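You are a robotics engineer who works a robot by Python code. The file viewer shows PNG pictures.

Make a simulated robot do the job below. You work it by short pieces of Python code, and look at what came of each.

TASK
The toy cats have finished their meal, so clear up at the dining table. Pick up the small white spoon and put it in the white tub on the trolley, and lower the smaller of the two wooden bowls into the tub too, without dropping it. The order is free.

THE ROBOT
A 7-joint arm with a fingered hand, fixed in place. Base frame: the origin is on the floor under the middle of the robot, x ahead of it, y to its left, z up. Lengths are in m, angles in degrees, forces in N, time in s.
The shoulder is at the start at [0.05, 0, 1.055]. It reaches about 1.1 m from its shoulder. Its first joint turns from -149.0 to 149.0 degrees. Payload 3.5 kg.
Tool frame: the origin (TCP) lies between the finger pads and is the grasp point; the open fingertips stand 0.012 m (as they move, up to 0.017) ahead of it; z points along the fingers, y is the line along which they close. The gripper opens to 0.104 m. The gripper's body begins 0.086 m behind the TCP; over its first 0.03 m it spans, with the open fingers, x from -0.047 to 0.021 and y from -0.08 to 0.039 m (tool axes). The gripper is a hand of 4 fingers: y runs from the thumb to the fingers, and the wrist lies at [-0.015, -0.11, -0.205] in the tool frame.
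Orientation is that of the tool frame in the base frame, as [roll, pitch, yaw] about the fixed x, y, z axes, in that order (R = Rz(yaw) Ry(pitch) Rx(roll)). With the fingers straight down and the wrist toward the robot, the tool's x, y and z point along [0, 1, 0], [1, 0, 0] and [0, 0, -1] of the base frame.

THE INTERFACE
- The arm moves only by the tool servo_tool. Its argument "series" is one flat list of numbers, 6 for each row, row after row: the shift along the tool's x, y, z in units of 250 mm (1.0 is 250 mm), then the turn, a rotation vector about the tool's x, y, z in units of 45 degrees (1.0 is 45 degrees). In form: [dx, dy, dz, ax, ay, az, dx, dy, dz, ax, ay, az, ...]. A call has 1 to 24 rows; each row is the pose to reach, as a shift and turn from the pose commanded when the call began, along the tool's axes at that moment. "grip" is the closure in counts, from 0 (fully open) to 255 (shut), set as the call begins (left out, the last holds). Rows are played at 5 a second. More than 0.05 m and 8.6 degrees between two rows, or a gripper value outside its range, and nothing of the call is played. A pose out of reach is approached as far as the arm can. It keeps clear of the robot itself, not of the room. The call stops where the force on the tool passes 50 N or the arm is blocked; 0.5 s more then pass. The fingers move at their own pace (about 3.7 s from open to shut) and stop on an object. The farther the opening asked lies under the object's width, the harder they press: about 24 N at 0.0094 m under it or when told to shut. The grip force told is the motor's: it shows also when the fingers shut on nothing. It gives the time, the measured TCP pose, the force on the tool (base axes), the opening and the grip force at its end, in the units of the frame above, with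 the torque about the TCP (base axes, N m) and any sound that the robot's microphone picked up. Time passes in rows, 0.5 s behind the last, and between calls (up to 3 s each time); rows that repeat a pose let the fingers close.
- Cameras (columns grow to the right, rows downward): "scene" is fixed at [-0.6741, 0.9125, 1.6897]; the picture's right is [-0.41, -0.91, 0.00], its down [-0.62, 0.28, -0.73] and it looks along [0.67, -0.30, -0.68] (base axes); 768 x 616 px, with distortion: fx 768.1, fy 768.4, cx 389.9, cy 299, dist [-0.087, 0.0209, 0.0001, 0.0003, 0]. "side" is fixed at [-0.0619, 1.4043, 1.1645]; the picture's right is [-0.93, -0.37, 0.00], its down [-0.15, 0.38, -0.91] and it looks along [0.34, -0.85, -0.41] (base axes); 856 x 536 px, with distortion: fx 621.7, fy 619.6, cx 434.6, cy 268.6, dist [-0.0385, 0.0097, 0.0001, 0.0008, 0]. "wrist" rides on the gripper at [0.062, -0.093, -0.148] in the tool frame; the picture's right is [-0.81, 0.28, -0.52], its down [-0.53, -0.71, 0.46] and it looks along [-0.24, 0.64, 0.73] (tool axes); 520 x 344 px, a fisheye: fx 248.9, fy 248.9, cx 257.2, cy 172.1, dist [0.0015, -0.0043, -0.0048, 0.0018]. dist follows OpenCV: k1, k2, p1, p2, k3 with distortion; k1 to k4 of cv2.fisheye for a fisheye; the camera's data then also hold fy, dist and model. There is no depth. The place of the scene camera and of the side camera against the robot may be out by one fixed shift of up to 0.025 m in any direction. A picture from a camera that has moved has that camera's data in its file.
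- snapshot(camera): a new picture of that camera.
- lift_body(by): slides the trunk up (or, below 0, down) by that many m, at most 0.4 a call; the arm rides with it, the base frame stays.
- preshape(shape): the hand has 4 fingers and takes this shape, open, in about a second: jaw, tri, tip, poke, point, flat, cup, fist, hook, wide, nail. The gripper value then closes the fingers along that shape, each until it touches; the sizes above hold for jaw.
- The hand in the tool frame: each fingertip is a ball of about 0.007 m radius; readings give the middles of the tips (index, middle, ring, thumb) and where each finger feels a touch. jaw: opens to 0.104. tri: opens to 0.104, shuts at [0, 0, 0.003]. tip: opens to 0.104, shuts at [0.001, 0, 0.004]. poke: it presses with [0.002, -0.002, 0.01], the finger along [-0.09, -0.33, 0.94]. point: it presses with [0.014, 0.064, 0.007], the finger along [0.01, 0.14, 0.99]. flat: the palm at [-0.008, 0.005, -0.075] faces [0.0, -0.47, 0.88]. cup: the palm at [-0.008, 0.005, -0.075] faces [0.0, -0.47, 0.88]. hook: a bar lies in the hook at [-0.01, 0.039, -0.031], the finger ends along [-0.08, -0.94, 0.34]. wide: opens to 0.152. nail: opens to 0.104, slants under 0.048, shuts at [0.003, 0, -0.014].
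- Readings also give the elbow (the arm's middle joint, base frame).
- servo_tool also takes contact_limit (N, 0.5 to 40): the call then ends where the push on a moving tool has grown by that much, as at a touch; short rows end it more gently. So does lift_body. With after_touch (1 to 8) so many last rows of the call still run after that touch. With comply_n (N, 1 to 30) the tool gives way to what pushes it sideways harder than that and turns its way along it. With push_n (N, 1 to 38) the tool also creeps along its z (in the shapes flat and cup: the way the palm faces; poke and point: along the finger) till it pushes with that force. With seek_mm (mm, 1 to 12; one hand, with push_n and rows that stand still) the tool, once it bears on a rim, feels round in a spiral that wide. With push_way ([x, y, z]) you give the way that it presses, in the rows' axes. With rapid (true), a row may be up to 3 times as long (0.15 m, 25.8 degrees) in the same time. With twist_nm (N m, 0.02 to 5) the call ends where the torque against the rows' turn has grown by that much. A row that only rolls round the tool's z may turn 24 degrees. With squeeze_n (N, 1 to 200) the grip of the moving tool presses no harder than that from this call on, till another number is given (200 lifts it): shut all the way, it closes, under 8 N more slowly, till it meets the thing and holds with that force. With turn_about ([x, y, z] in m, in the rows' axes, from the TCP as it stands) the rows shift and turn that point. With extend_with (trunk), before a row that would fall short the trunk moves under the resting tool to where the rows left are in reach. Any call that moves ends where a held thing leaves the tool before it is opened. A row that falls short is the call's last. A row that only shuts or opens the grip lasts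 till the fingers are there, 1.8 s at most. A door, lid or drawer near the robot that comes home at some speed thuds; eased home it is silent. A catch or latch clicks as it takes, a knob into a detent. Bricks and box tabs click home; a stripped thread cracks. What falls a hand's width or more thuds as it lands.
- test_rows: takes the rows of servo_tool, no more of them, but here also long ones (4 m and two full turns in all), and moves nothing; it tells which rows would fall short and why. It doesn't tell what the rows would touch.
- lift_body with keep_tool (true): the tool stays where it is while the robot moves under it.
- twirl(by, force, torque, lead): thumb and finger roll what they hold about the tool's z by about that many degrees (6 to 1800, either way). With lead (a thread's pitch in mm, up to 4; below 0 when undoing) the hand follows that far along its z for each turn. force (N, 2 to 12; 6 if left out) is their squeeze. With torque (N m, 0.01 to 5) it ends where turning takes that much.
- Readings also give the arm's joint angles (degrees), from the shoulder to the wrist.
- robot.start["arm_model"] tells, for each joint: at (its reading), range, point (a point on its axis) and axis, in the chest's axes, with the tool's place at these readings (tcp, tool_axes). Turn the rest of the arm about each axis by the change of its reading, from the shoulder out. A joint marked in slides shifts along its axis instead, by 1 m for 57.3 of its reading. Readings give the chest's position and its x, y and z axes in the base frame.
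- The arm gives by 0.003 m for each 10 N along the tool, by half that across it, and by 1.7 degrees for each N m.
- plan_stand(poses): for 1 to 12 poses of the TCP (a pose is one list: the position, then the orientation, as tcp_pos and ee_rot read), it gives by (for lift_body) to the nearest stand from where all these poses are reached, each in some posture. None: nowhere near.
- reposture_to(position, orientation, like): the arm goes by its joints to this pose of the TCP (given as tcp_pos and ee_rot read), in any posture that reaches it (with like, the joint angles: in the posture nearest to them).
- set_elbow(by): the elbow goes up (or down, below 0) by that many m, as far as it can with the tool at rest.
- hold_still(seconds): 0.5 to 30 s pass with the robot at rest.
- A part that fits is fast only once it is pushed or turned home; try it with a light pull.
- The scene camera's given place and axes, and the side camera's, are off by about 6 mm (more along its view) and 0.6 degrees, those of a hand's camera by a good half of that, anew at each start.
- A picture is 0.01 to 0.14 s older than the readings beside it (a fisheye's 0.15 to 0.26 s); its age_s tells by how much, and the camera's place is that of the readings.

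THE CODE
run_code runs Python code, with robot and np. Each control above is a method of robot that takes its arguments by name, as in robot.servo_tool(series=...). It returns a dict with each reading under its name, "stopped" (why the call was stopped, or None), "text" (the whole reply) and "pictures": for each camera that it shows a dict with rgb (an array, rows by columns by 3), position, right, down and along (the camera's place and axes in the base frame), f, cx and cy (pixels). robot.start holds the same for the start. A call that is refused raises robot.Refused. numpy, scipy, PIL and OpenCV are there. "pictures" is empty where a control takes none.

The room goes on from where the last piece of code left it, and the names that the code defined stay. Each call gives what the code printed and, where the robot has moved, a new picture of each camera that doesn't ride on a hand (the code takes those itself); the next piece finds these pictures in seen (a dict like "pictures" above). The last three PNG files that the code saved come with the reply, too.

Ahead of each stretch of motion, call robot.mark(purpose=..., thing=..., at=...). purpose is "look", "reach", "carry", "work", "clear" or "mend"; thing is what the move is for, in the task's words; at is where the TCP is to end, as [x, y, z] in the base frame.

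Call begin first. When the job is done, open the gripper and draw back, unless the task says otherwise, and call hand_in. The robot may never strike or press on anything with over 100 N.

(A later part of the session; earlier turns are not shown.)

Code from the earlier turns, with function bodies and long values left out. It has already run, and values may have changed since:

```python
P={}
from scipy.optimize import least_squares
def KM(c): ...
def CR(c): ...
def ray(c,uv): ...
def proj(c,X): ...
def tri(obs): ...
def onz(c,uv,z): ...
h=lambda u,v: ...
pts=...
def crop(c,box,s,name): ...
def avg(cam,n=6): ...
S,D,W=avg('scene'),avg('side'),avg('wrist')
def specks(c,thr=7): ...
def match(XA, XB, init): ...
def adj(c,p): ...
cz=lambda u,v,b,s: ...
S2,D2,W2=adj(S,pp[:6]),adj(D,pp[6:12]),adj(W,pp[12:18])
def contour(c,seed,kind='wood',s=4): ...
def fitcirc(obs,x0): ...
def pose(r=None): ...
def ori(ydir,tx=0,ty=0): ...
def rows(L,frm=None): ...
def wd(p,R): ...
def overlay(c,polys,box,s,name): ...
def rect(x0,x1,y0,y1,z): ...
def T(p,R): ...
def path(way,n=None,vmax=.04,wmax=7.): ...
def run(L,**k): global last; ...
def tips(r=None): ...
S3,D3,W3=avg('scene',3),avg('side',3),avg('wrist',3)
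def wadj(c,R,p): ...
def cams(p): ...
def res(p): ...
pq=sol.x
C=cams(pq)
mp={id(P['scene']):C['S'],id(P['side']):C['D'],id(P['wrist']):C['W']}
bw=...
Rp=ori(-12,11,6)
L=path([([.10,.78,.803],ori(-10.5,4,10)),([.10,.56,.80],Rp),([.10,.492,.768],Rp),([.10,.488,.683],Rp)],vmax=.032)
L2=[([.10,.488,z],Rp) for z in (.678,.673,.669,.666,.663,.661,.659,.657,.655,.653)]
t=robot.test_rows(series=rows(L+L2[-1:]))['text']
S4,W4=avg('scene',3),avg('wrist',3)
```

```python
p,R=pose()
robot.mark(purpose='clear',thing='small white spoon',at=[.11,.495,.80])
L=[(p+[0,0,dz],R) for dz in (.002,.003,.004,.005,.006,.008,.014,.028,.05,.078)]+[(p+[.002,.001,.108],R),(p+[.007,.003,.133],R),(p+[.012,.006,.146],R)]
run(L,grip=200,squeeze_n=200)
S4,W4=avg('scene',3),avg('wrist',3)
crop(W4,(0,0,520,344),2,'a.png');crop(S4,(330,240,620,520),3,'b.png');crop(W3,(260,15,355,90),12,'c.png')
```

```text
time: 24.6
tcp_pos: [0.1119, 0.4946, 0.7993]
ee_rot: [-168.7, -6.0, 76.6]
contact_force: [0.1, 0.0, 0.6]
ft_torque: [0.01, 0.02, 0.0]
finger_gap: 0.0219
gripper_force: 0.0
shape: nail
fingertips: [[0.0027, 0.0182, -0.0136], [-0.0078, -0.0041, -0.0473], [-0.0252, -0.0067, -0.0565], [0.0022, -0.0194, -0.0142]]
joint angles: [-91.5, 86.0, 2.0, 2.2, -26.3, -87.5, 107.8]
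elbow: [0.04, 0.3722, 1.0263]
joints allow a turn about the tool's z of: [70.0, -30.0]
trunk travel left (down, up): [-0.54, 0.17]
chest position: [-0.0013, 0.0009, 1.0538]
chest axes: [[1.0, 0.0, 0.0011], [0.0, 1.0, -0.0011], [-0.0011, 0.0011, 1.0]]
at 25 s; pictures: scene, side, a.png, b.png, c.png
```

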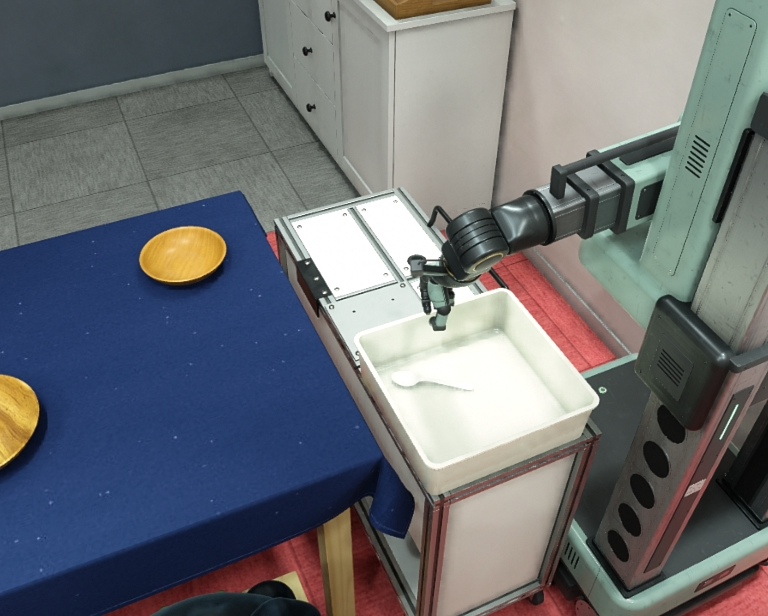

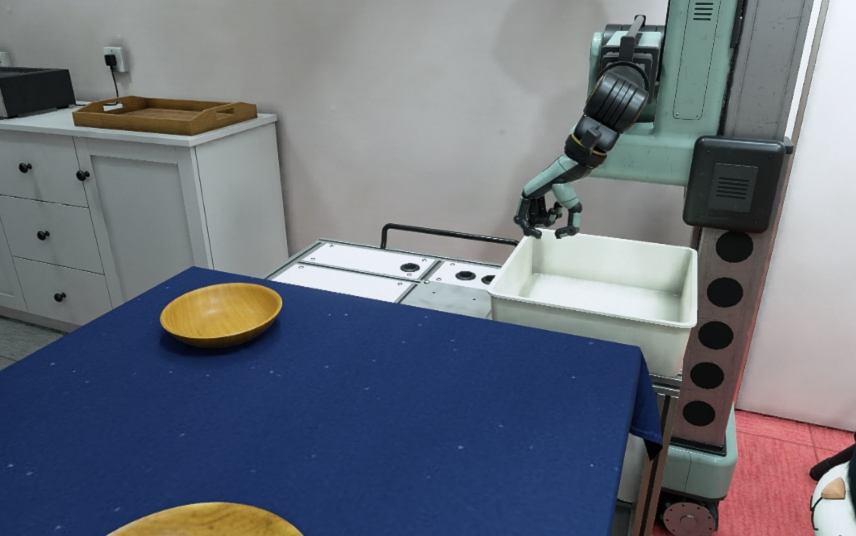

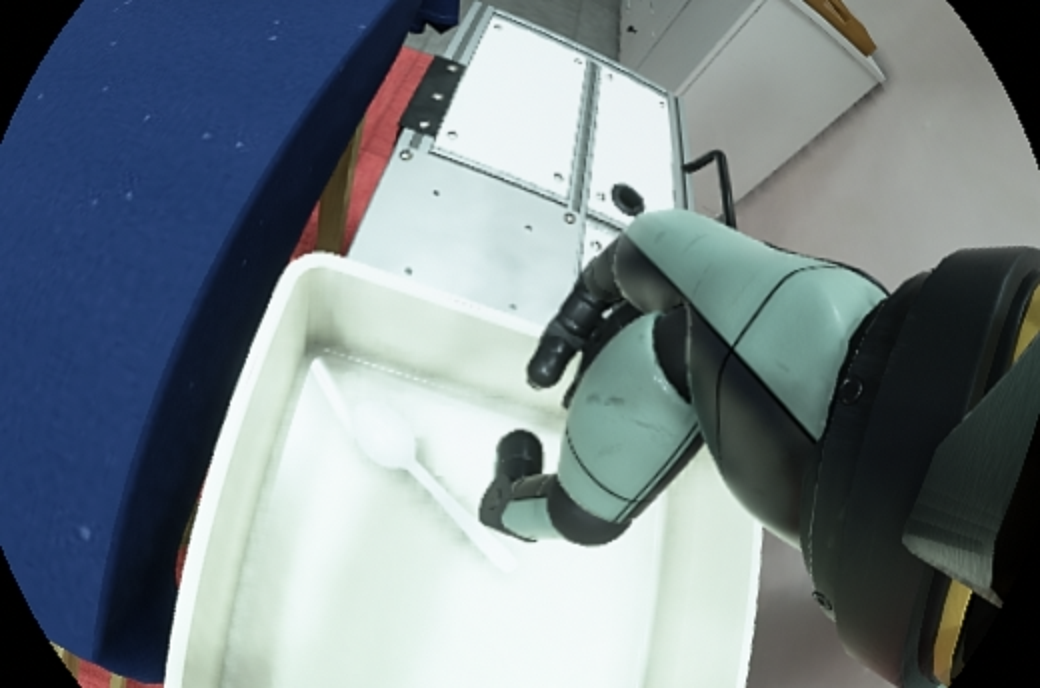

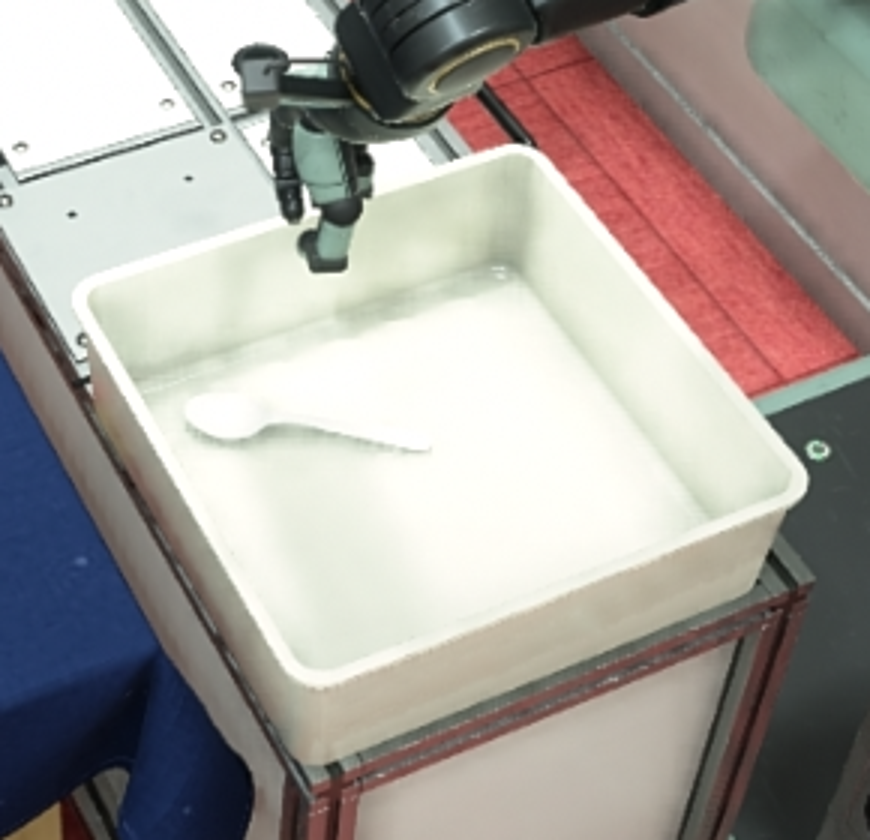

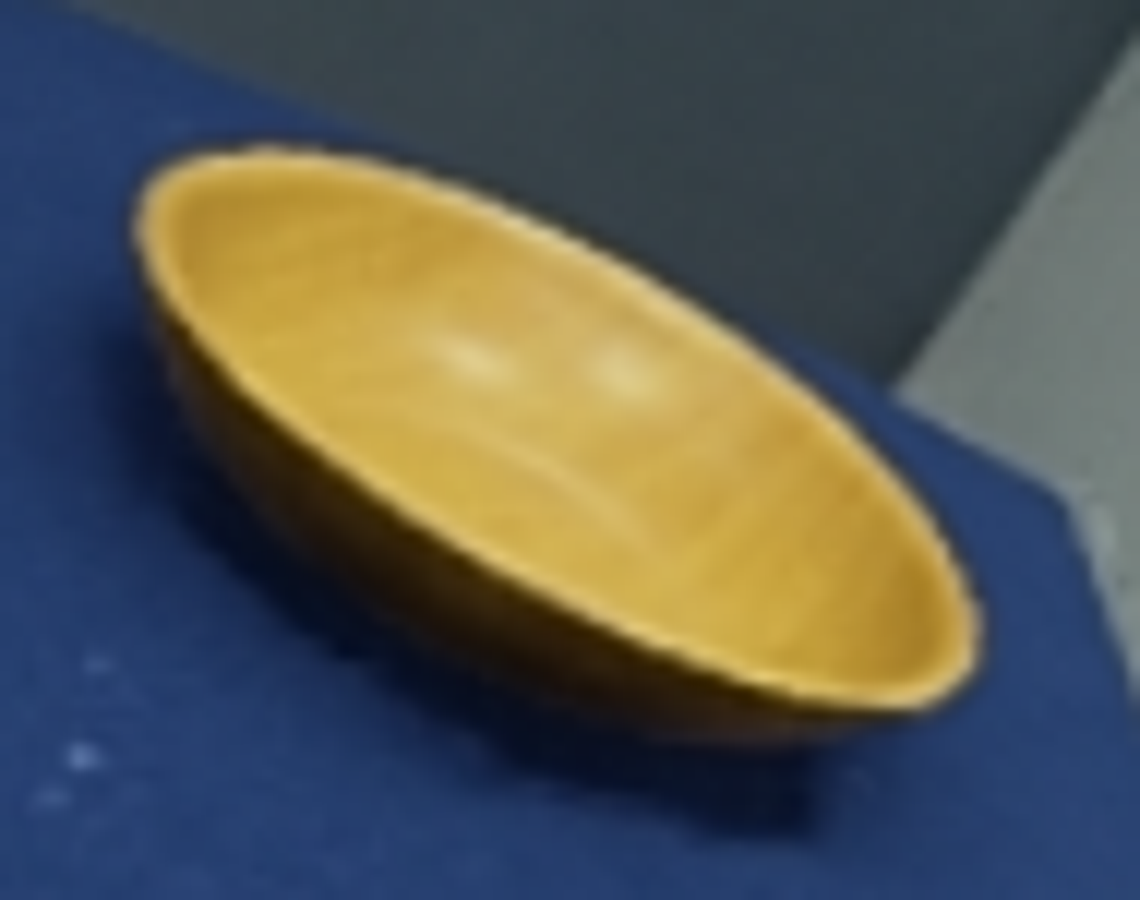

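```python
print('spoon',onz(C['S'],cz(185,408,(330,240),3),.672),onz(C['S'],cz(432,445,(330,240),3),.664))
bc=bw[0][:2]
sil=[(C['D'],cz(u,v,(145,270),8)) for u,v in [(160,472),(200,505),(240,535),(300,572),(400,607),(500,623),(600,625),(700,612),(800,582),(900,535),(980,470),(1040,385),(1075,335)]]
sil2=[(C['W3'],cz(u,v,(260,15),12)) for u,v in [(148,290),(165,350),(200,440),(270,520),(680,738),(770,745),(850,730),(900,715)]]
for z in np.arange(.735,.77,.004):
    print(round(z,3),[round(min(np.linalg.norm(onz(c,uv,z)[:2]-bc) for c,uv in s),4) for s in (sil[:6],sil[6:],sil2[:4],sil2[4:])])
def gam(c,g=.5):
    c=dict(c);c['rgb']=(255*(c['rgb']/255.)**g).astype(np.uint8);return c
th=np.linspace(0,2*np.pi,40)
circ=lambda c,r,z:np.c_[c[0]+r*np.cos(th),c[1]+r*np.sin(th),z+0*th]
overlay(gam(C['W3']),[(circ(bc,.0818,.7669),(255,0,0))],(260,15,355,90),12,'a.png')
overlay(gam(C['D']),[(circ(bc,.0818,.7669),(255,0,0))],(145,270,300,365),8,'b.png')
```

```text
spoon [0.1336 0.5543 0.672 ] [0.0556 0.4327 0.664 ]
0.735 [np.float64(0.0529), np.float64(0.0534), np.float64(0.0511), np.float64(0.0536)]
0.739 [np.float64(0.059), np.float64(0.0603), np.float64(0.0576), np.float64(0.0584)]
0.743 [np.float64(0.0641), np.float64(0.0647), np.float64(0.0645), np.float64(0.0641)]
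0.747 [np.float64(0.0682), np.float64(0.0687), np.float64(0.0677), np.float64(0.0687)]
0.751 [np.float64(0.0714), np.float64(0.0705), np.float64(0.0706), np.float64(0.0718)]
0.755 [np.float64(0.0743), np.float64(0.0729), np.float64(0.0742), np.float64(0.0745)]
0.759 [np.float64(0.0769), np.float64(0.076), np.float64(0.0766), np.float64(0.0771)]
0.763 [np.float64(0.0797), np.float64(0.0788), np.float64(0.0801), np.float64(0.0797)]
0.767 [np.float64(0.0819), np.float64(0.0816), np.float64(0.0846), np.float64(0.0834)]
at 25 s; pictures: a.png, b.png
```

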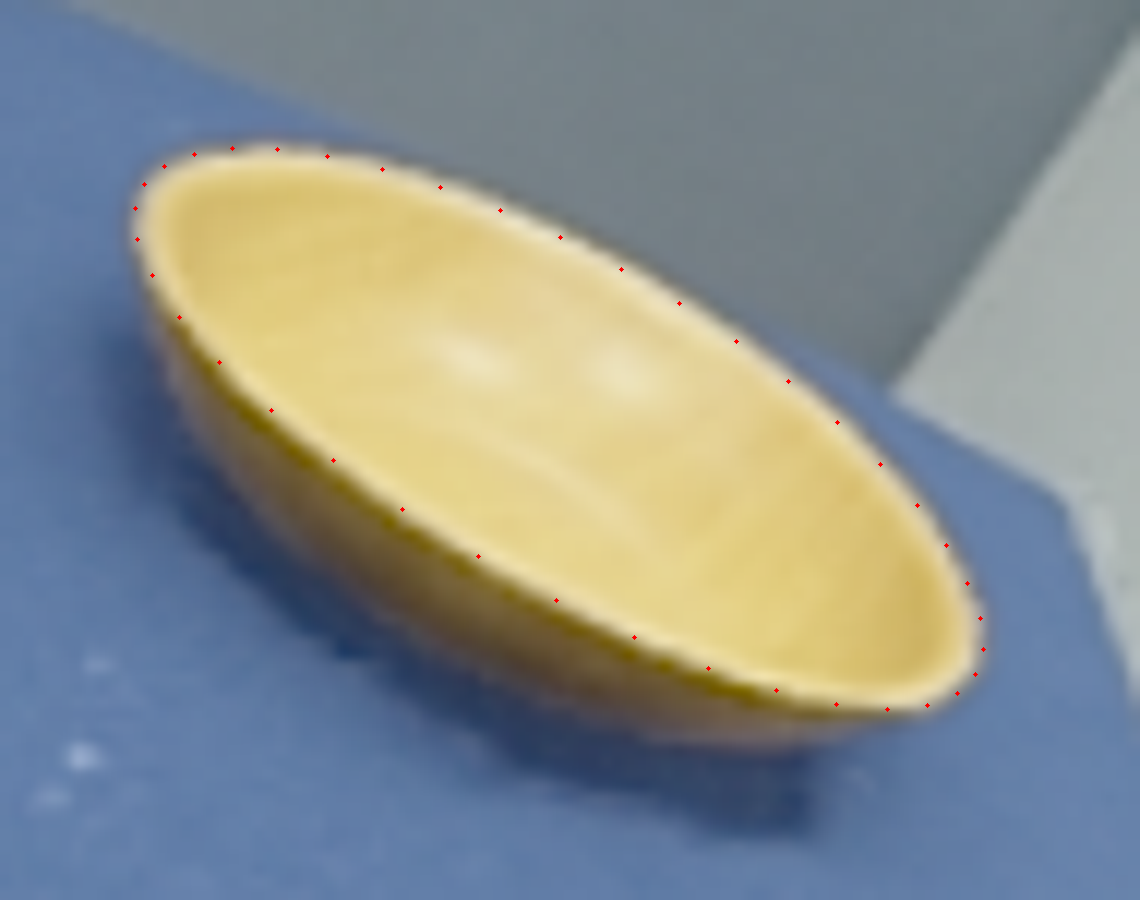

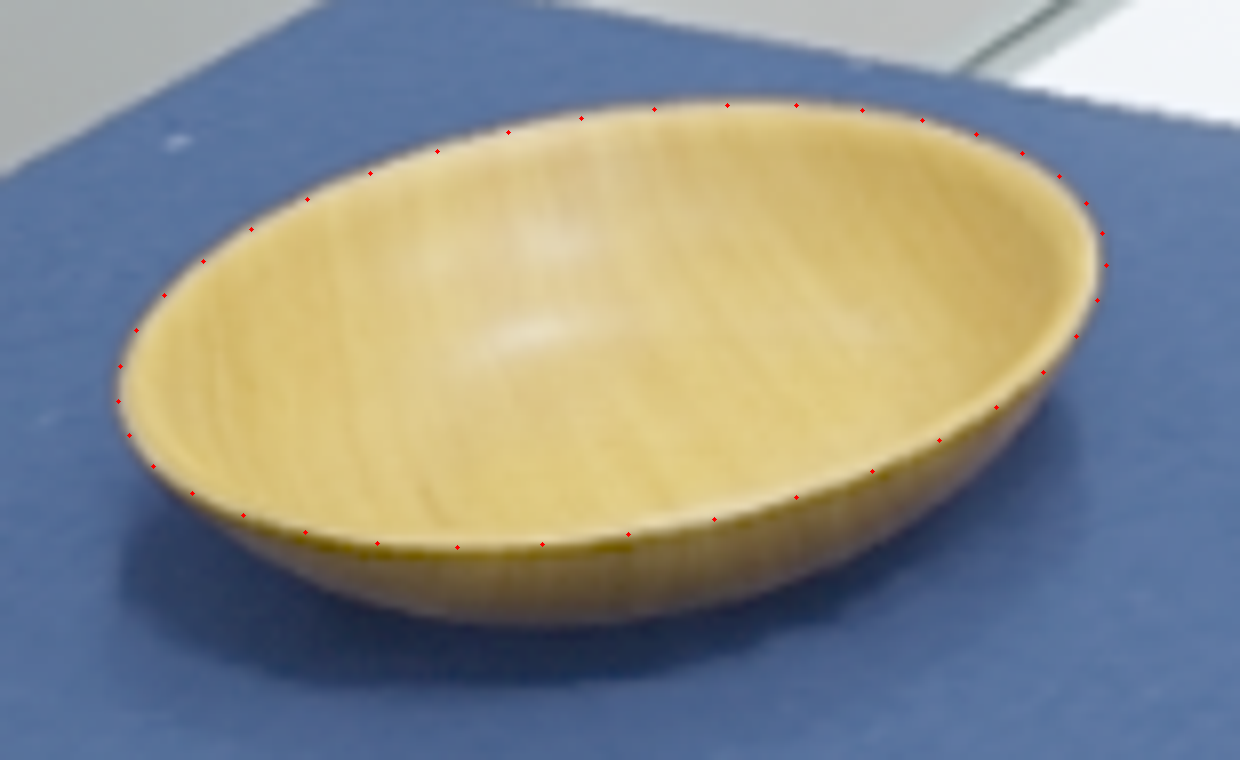

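```python
def grasp(c,yd,z,tx=35,r=.072):
    a=np.radians(yd);u=np.array([np.cos(a),np.sin(a),0]);x=np.array([-np.sin(a),np.cos(a),0])
    return np.array([c[0],c[1],z])+r*u+.005*x,ori(yd,tx)
gb,Rb=grasp(bc,-95,.7565)
pre=gb-Rb.apply([0,0,.042])
T(gb,Rb);T(*grasp([.005,.497],-75,.683));T(*grasp([.005,.497],-75,.80,31));T(*grasp([.005,.497],-70,.683,40))
L=path([([.30,.62,.835],ori(-58,24,3)),(pre+[-.02,-.02,.022],ori(-92,34)),(pre,Rb)],wmax=7.5)
t=robot.test_rows(series=rows(L))['text'];print(len(L),t)
if 'every row' in t:
    robot.mark(purpose='reach',thing='smaller wooden bowl',at=pre.tolist())
    last=robot.preshape(shape='jaw')
    run(L,grip=196)
print(tips())
S5,D5,W5=avg('scene',3),avg('side',3),avg('wrist',3)
crop(W5,(0,0,520,344),2,'a.png');crop(S5,(125,150,305,310),6,'b.png');crop(D5,(145,200,365,365),5,'c.png')
```

```text
[0.494 0.749 0.756] 0.842 59.4 every row is in reach by: None
[0.028 0.429 0.683] 0.424 94.2 every row is in reach by: 0.0
[0.028 0.429 0.8  ] 0.416 94.6 every row is in reach by: 0.0
[0.034 0.431 0.683] 0.408 92.0 every row is in reach by: 0.0
16 every row is in reach
fingertips at the last pose, as now bent (base frame): [[0.492, 0.703, 0.792], [0.481, 0.703, 0.832], [0.463, 0.701, 0.841], [0.493, 0.732, 0.814]]
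time: 29.2
tcp_pos: [0.4913, 0.7254, 0.7908]
ee_rot: [-145.0, 0.1, -4.9]
contact_force: [0.3, 0.3, 0.2]
ft_torque: [0.02, -0.01, 0.01]
finger_gap: 0.0232
gripper_force: 0.0
shape: jaw
fingertips: [[0.0057, 0.019, 0.0045], [-0.011, 0.0192, 0.0031], [-0.0268, 0.0196, -0.0002], [0.0002, -0.0203, 0.0027]]
joint angles: [-58.7, 87.9, 11.9, 12.1, -0.8, -89.7, 153.8]
elbow: [0.4233, 0.6129, 1.0278]
joints allow a turn about the tool's z of: [20.0, -120.0]
trunk travel left (down, up): [-0.54, 0.17]
chest position: [-0.001, 0.0011, 1.0539]
chest axes: [[1.0, -0.0001, 0.0005], [0.0001, 1.0, -0.0015], [-0.0005, 0.0015, 1.0]]
[[0.4958 0.712  0.7762]
 [0.4791 0.7124 0.7773]
 [0.4632 0.7116 0.7798]
 [0.4931 0.7435 0.8002]]
at 29 s; pictures: scene, side, a.png, b.png, c.png
```

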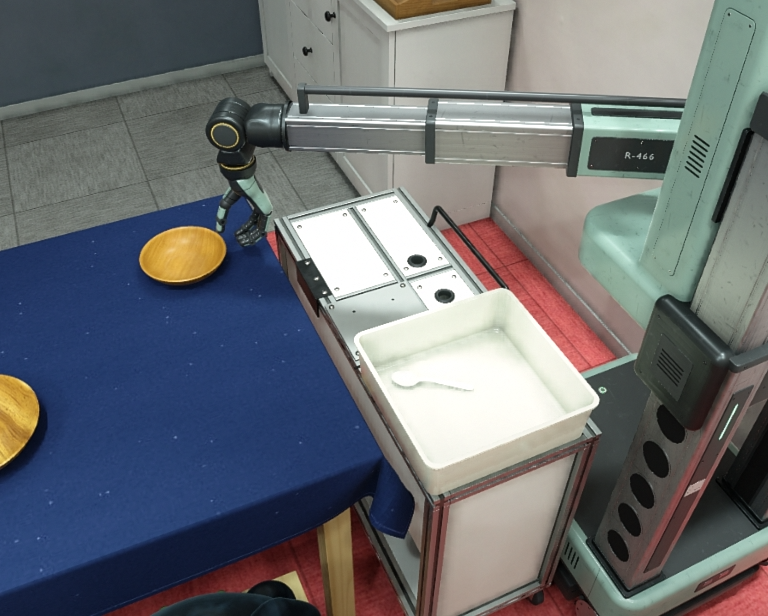

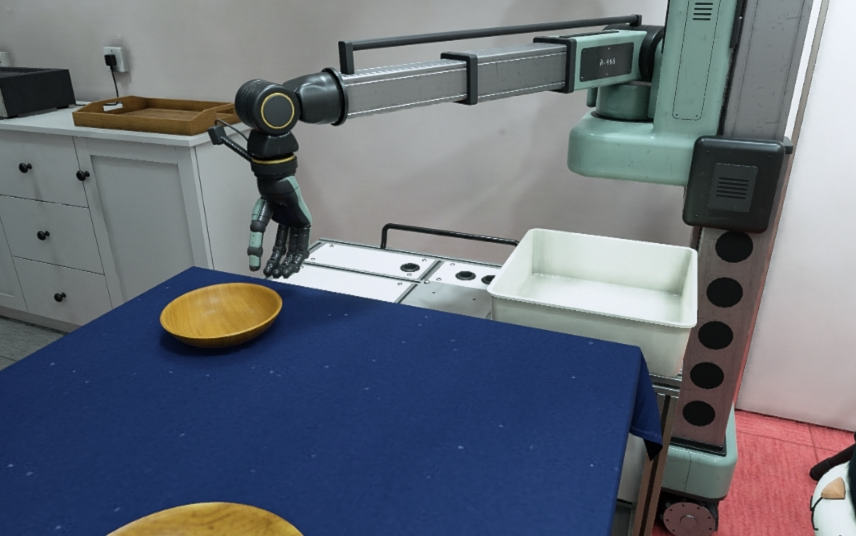

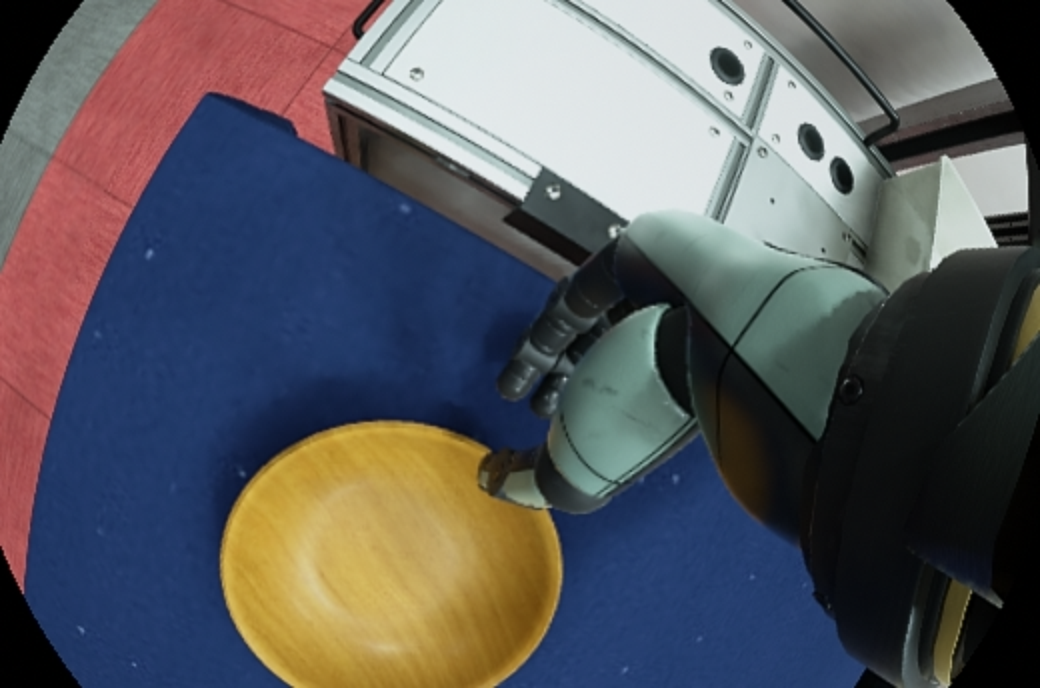

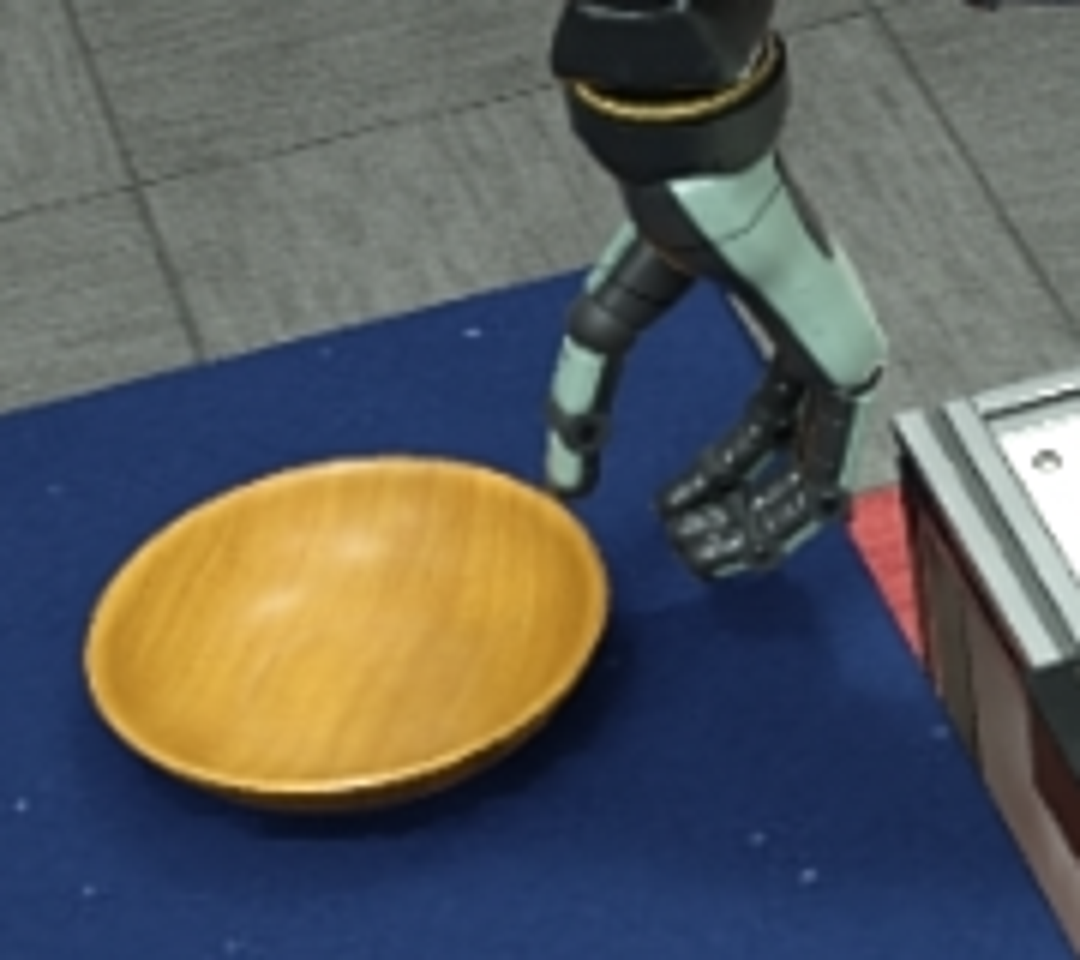

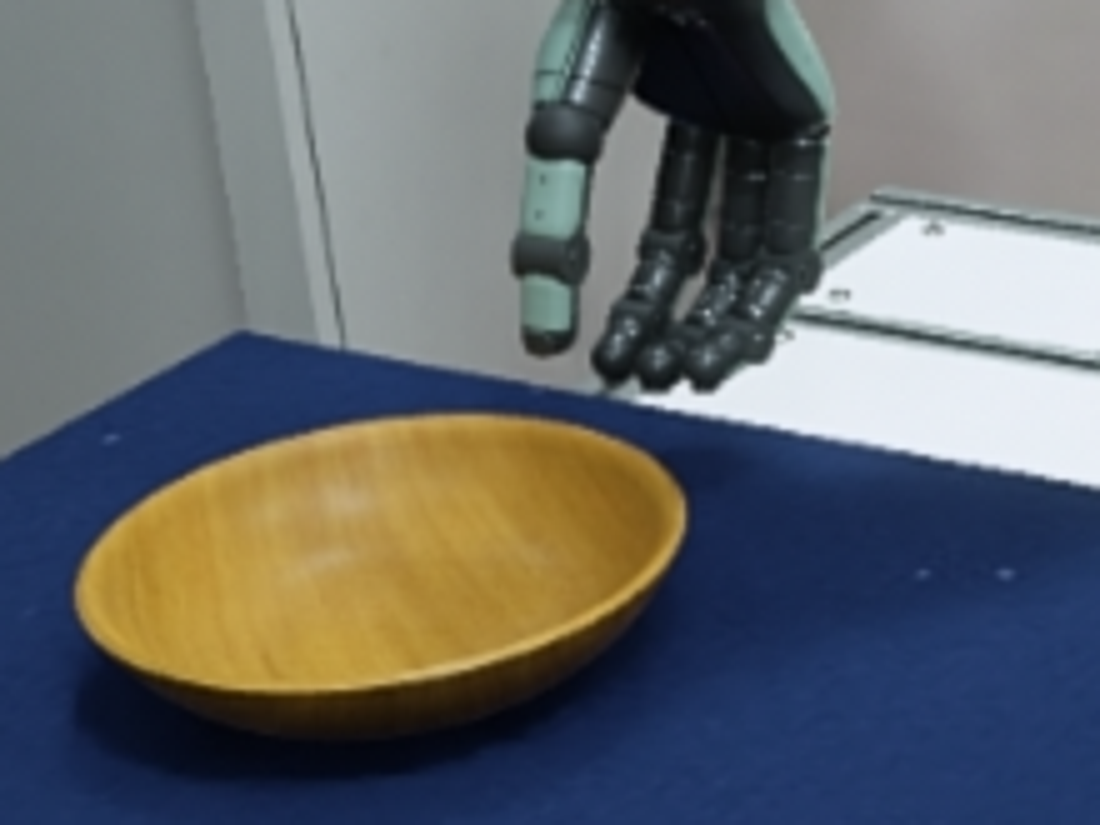

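```python
p5,R5=pose();W5a=wadj(W5,R5,pq[12:18])
ct=contour(W5,(190,280));ct=ct[~((ct[:,0]>232)&(ct[:,1]<260))]
for z in(.765,.767,.769):
    X=np.array([onz(W5a,u,z) for u in ct[::6]])
    s=least_squares(lambda q:np.linalg.norm(X[:,:2]-q[:2],axis=1)-q[2],[.495,.82,.08],loss='cauchy',f_scale=.001);print(z,s.x,np.std(s.fun))
tp=tips()
overlay(dict(C['S'],rgb=S5['rgb']),[(tp,(255,0,0))],(125,150,305,310),6,'b.png');overlay(dict(C['D'],rgb=D5['rgb']),[(tp,(255,0,0))],(145,200,365,365),5,'c.png')
overlay(W5a,[(tp,(255,0,0)),(circ(bc,.0818,.7669),(255,0,0))],(90,140,330,344),5,'a.png')
```

```text
0.765 [0.4982 0.8183 0.0797] 0.0002579987910296167
0.767 [0.4988 0.8172 0.0789] 0.0002554408460583392
0.769 [0.4993 0.8162 0.0782] 0.0002528830191570375
at 29 s; pictures: b.png, c.png, a.png
```

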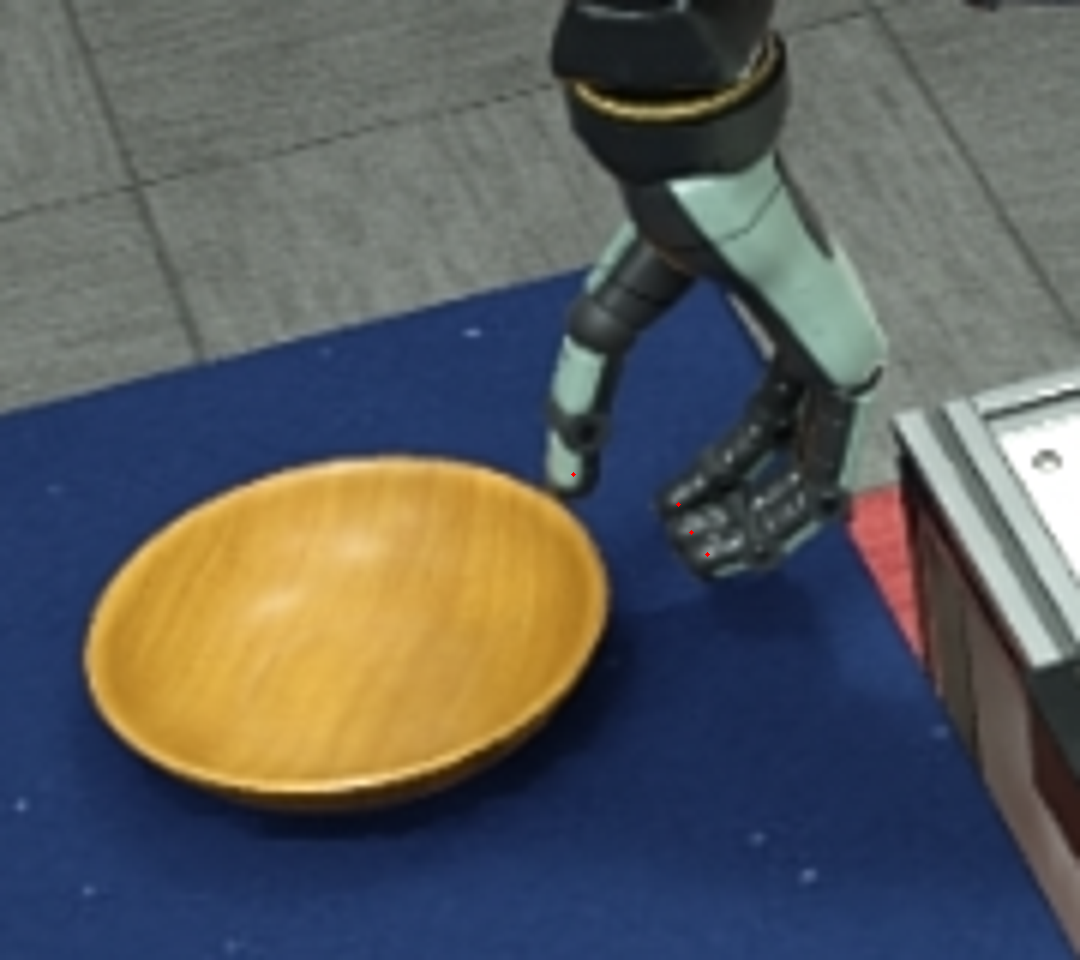

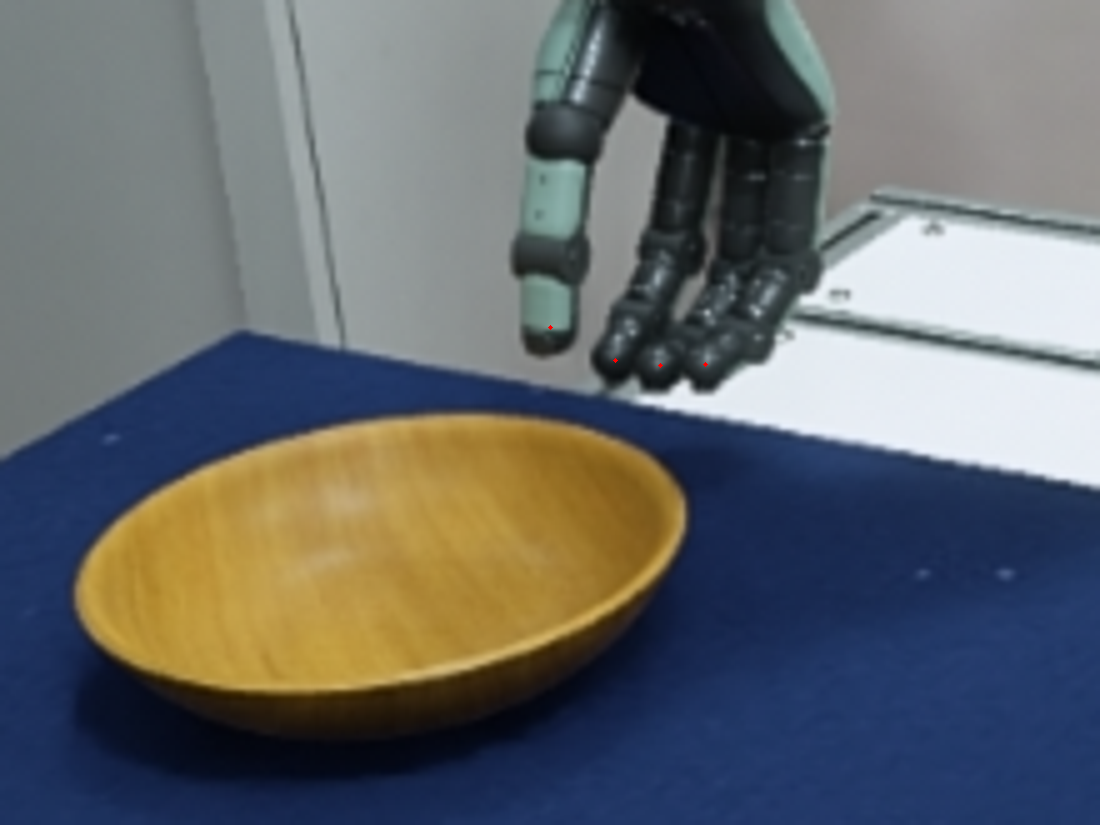

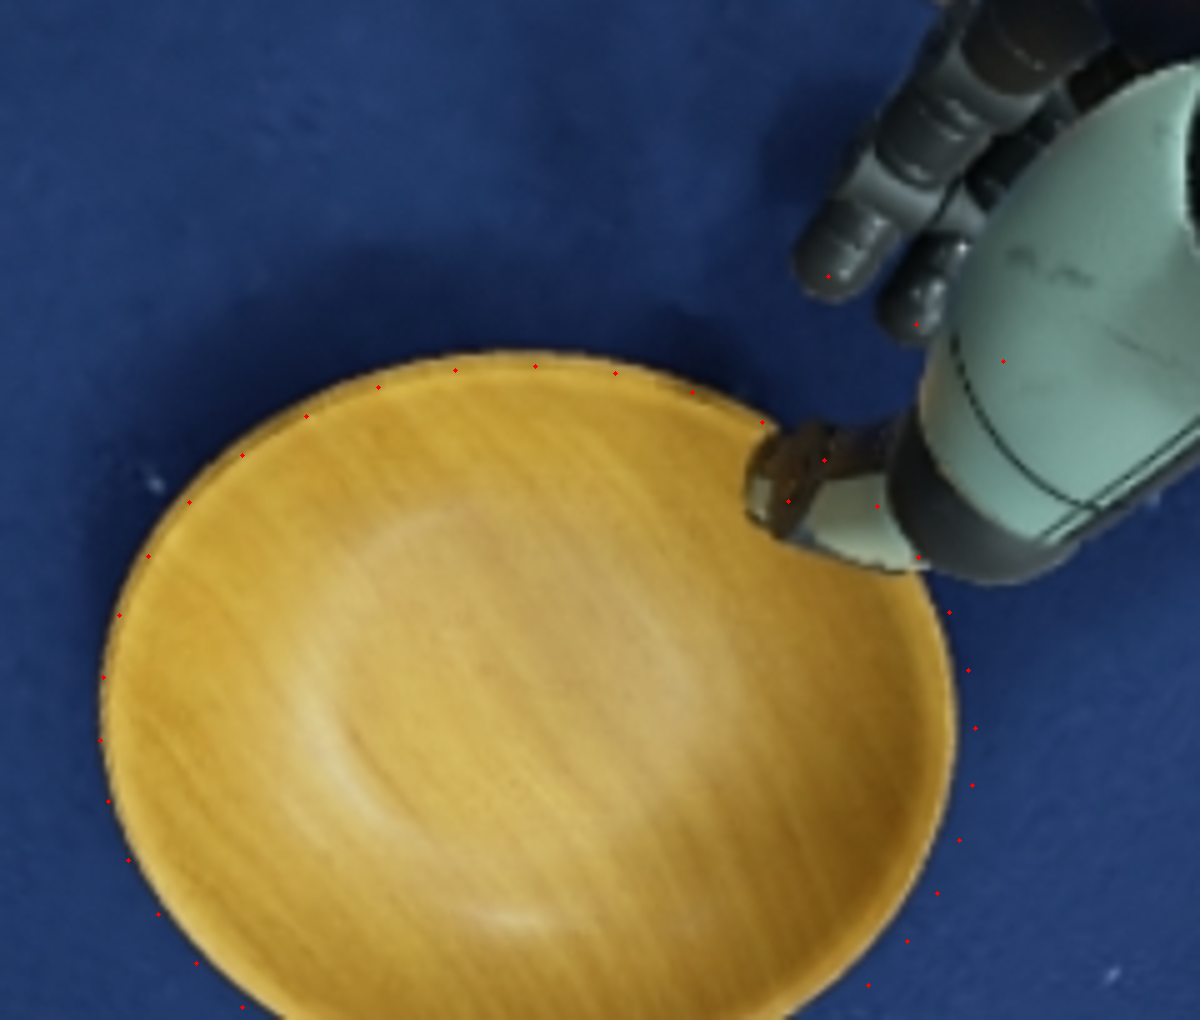

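```python
gb=np.array([.495,.7487,.756])
robot.mark(purpose='reach',thing='smaller wooden bowl',at=gb.tolist())
r=run(path([(gb,Rb)],vmax=.008),contact_limit=3)
if not r['stopped'] and 'stopped' not in r['text']:
    p,R=pose();run([(p,R)]*4,grip=255,squeeze_n=20)
print(tips())
S5,D5,W5=avg('scene',3),avg('side',3),avg('wrist',3)
crop(W5,(0,0,520,344),2,'a.png');crop(S5,(125,150,305,310),6,'b.png');crop(D5,(145,200,365,365),5,'c.png')
```

```text
time: 31.6
tcp_pos: [0.4943, 0.7492, 0.7551]
ee_rot: [-145.1, 0.0, -5.1]
contact_force: [0.7, -0.2, 0.2]
ft_torque: [-0.01, -0.01, 0.0]
finger_gap: 0.0232
gripper_force: 0.0
shape: jaw
fingertips: [[0.0057, 0.019, 0.0045], [-0.011, 0.0192, 0.0031], [-0.0268, 0.0196, -0.0002], [0.0002, -0.0203, 0.0027]]
joint angles: [-59.3, 85.5, 12.5, 12.7, -0.8, -87.3, 154.4]
elbow: [0.4282, 0.6365, 0.9992]
joints allow a turn about the tool's z of: [20.0, -120.0]
trunk travel left (down, up): [-0.54, 0.17]
chest position: [-0.001, 0.0011, 1.0539]
chest axes: [[1.0, 0.0, 0.0005], [0.0, 1.0, -0.0015], [-0.0005, 0.0015, 1.0]]
time: 33.6
tcp_pos: [0.4943, 0.7492, 0.755]
ee_rot: [-145.1, 0.0, -5.0]
contact_force: [-0.1, 0.5, 0.0]
mean force: [-0.12, -0.08, -0.1]
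ft_torque: [-0.08, 0.0, 0.03]
finger_gap: 0.0
gripper_force: 20.4
shape: jaw
fingertips: [[0.0096, 0.0026, 0.0038], [-0.0097, 0.0061, 0.003], [-0.0273, 0.0003, 0.0017], [0.0005, -0.0093, 0.0024]]
touch: [[0.0092, -0.0009, 0.0049], [-0.009, 0.0003, 0.0037], [-0.0262, -0.0039, 0.0025], [0.0013, -0.0043, 0.0033]]
joint angles: [-59.3, 85.5, 12.6, 12.8, -0.8, -87.4, 154.4]
elbow: [0.4282, 0.6365, 0.9992]
joints allow a turn about the tool's z of: [20.0, -120.0]
trunk travel left (down, up): [-0.54, 0.17]
chest position: [-0.001, 0.0011, 1.0539]
chest axes: [[1.0, 0.0, 0.0005], [0.0, 1.0, -0.0016], [-0.0005, 0.0016, 1.0]]
[[0.5039 0.7484 0.7504]
 [0.4844 0.7468 0.749 ]
 [0.4672 0.7523 0.7534]
 [0.4956 0.7581 0.7584]]
at 34 s; pictures: scene, side, a.png, b.png, c.png
```

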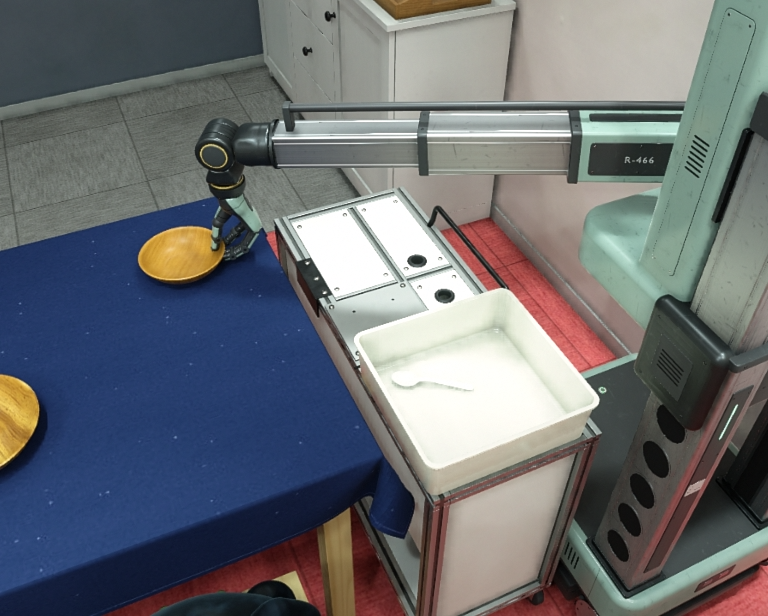

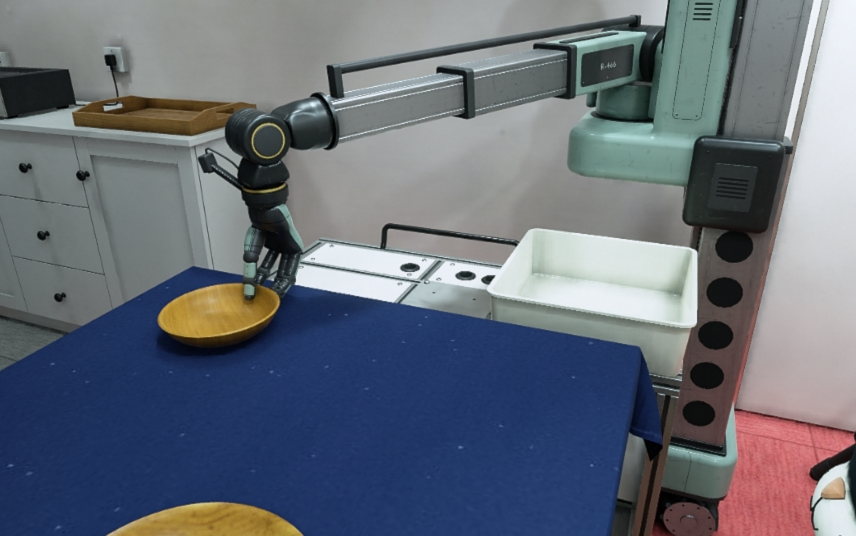

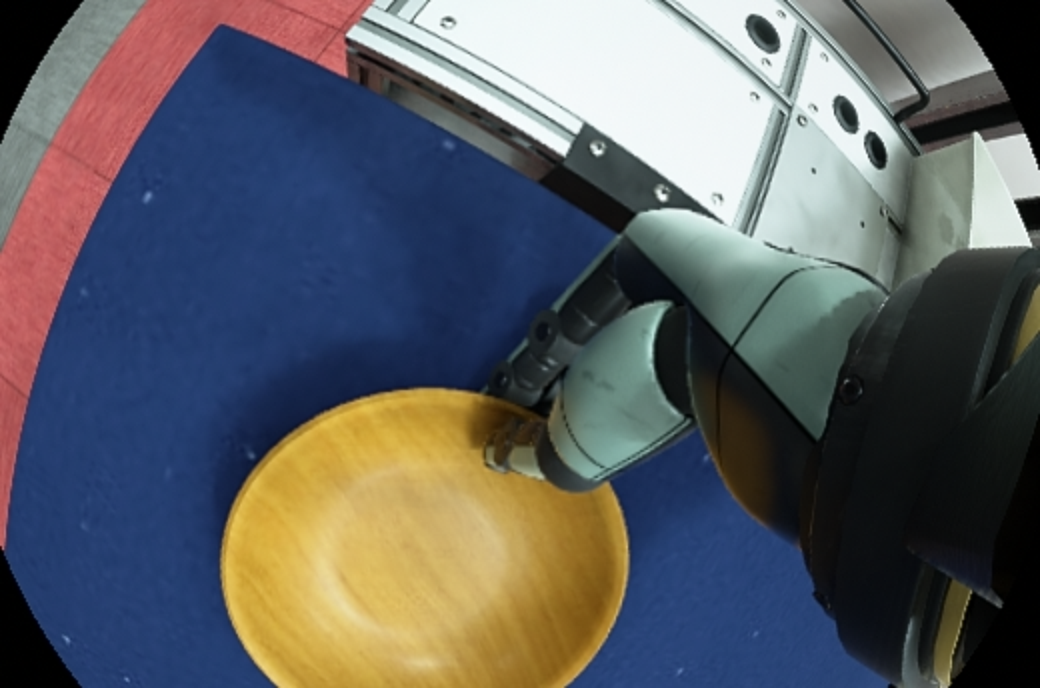

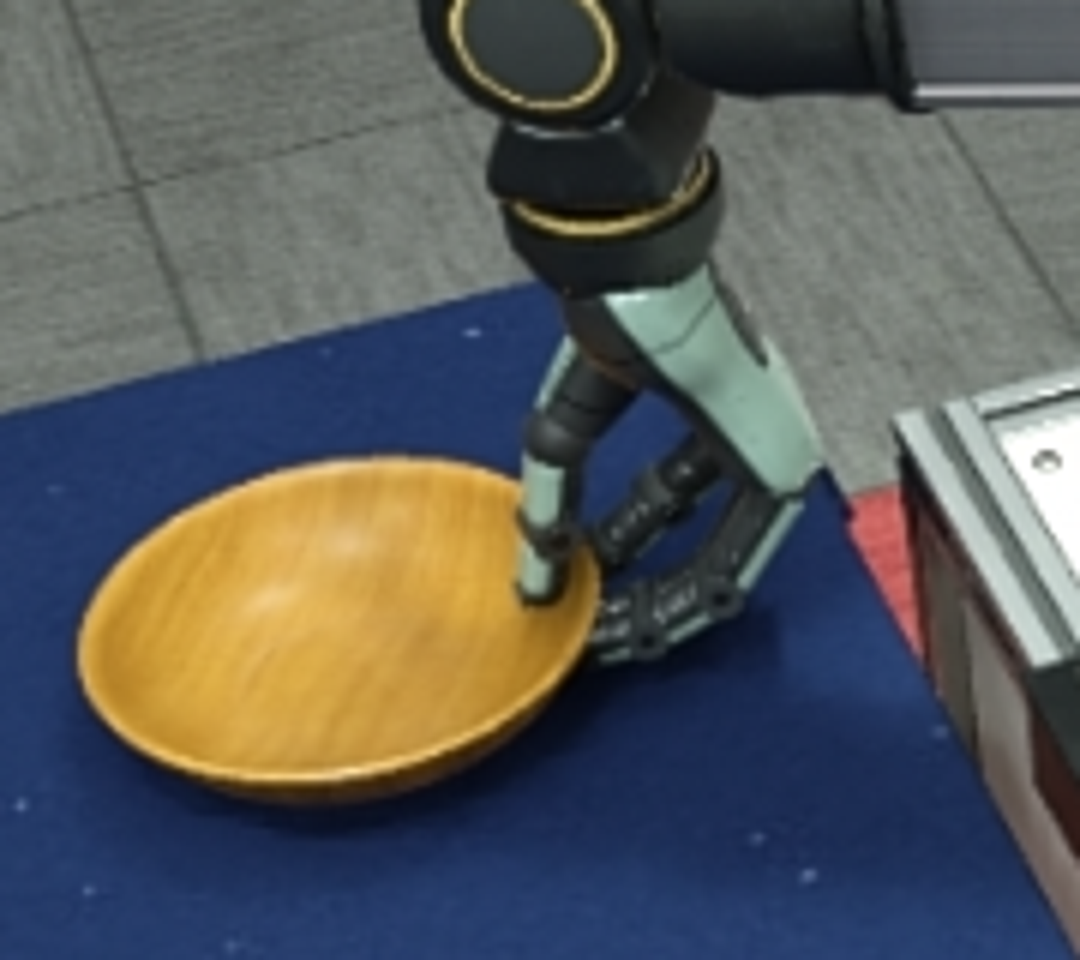

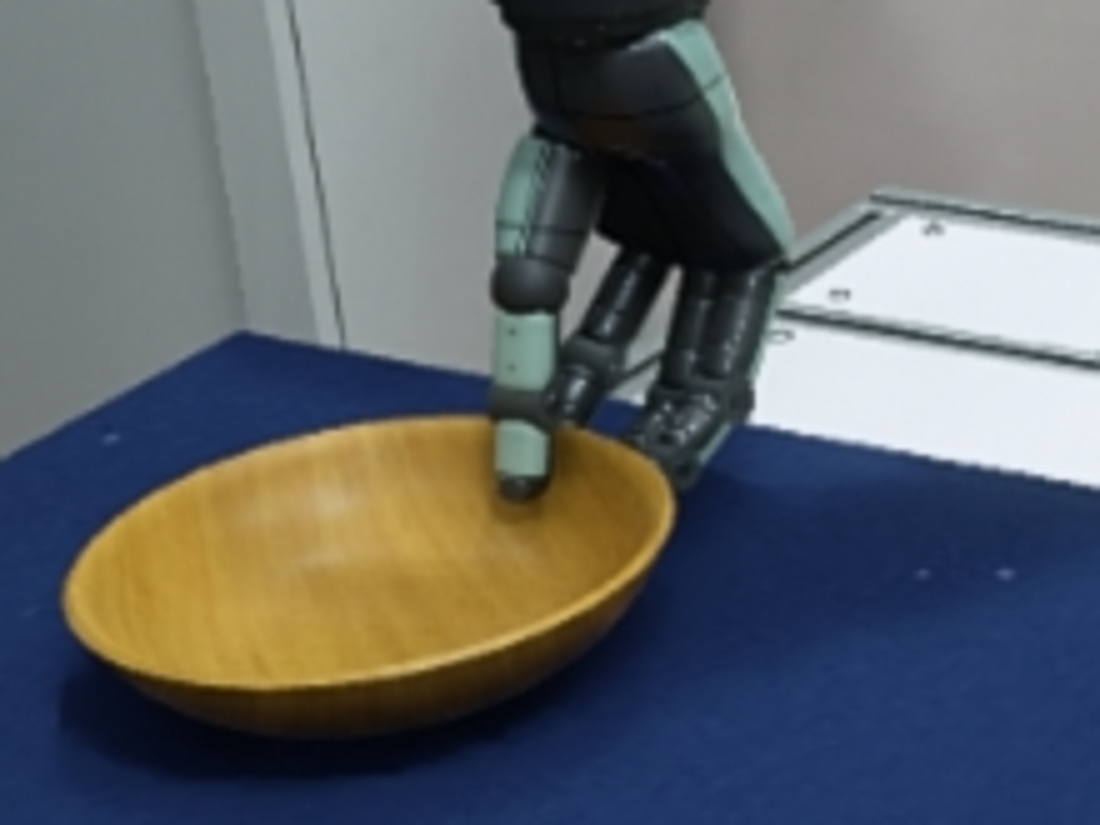

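```python
p,R=pose();pg,Rg=p,R;Wg=W5
robot.mark(purpose='carry',thing='smaller wooden bowl',at=(p+[-.008,-.006,.06]).tolist())
run([(p+d,R) for d in ([0,0,.003],[0,0,.009],[0,0,.018],[0,0,.029],[-.001,-.001,.041],[-.004,-.003,.052],[-.008,-.006,.06])])
S6,D6,W6=avg('scene',3),avg('side',3),avg('wrist',3)
crop(W6,(0,0,520,344),2,'a.png');crop(S6,(115,130,305,300),6,'b.png');crop(D6,(135,170,365,365),5,'c.png')
def bowlpose(Wp,r=None,seed=(190,280)):
    p,R=pose(r);c=wadj(Wp,R,pq[12:18]);ct=contour(Wp,seed);ct=ct[~((ct[:,0]>228)&(ct[:,1]<255))]
    Dd=np.array([ray(c,u)[1] for u in ct[::8]]);o=c['position']
    def f(q):
        n=np.array([q[3],q[4],1.]);X=o+Dd*(((q[:3]-o)@n)/(Dd@n))[:,None];return np.linalg.norm(X-q[:3],axis=1)-.079
    s=least_squares(f,np.r_[p+R.apply([-.005,-.065,.033]),0,0],loss='cauchy',f_scale=.001)
    return s.x[:3],np.degrees(s.x[3:]),R.inv().apply(s.x[:3]-p),np.median(abs(s.fun))
print(bowlpose(Wg,{'tcp_pos':pg,'ee_rot':Rg.as_euler('xyz',degrees=True)}));print(bowlpose(W6))
```

```text
time: 35.5
tcp_pos: [0.4873, 0.7429, 0.8162]
ee_rot: [-145.2, -0.1, -5.1]
contact_force: [0.0, 0.3, -1.7]
ft_torque: [-0.06, 0.01, -0.04]
finger_gap: 0.0
gripper_force: 20.2
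shape: jaw
fingertips: [[0.0053, 0.0046, 0.0049], [-0.0102, 0.0053, 0.0014], [-0.0264, -0.0009, -0.0006], [0.0002, -0.0091, 0.0033]]
touch: [[0.005, 0.0011, 0.005], [-0.0091, -0.0006, 0.0032], [-0.0254, -0.0063, 0.0001], [0.0, -0.0048, 0.0018]]
joint angles: [-59.6, 89.6, 12.2, 12.4, -0.9, -91.5, 154.6]
elbow: [0.4178, 0.6318, 1.0515]
joints allow a turn about the tool's z of: [20.0, -130.0]
trunk travel left (down, up): [-0.54, 0.17]
chest position: [-0.001, 0.0012, 1.0538]
chest axes: [[1.0, 0.0, 0.0005], [0.0, 1.0, -0.0016], [-0.0005, 0.0016, 1.0]]
(array([0.4963, 0.8183, 0.7688]), array([-0.4712,  0.3725]), array([-0.0041, -0.0645,  0.0282]), np.float64(7.391009766118117e-05))
(array([0.4961, 0.8118, 0.8252]), array([8.7343, 1.5582]), array([ 0.0026, -0.0621,  0.0322]), np.float64(6.628536478872626e-05))
at 35 s; pictures: scene, side, a.png, b.png, c.png
```

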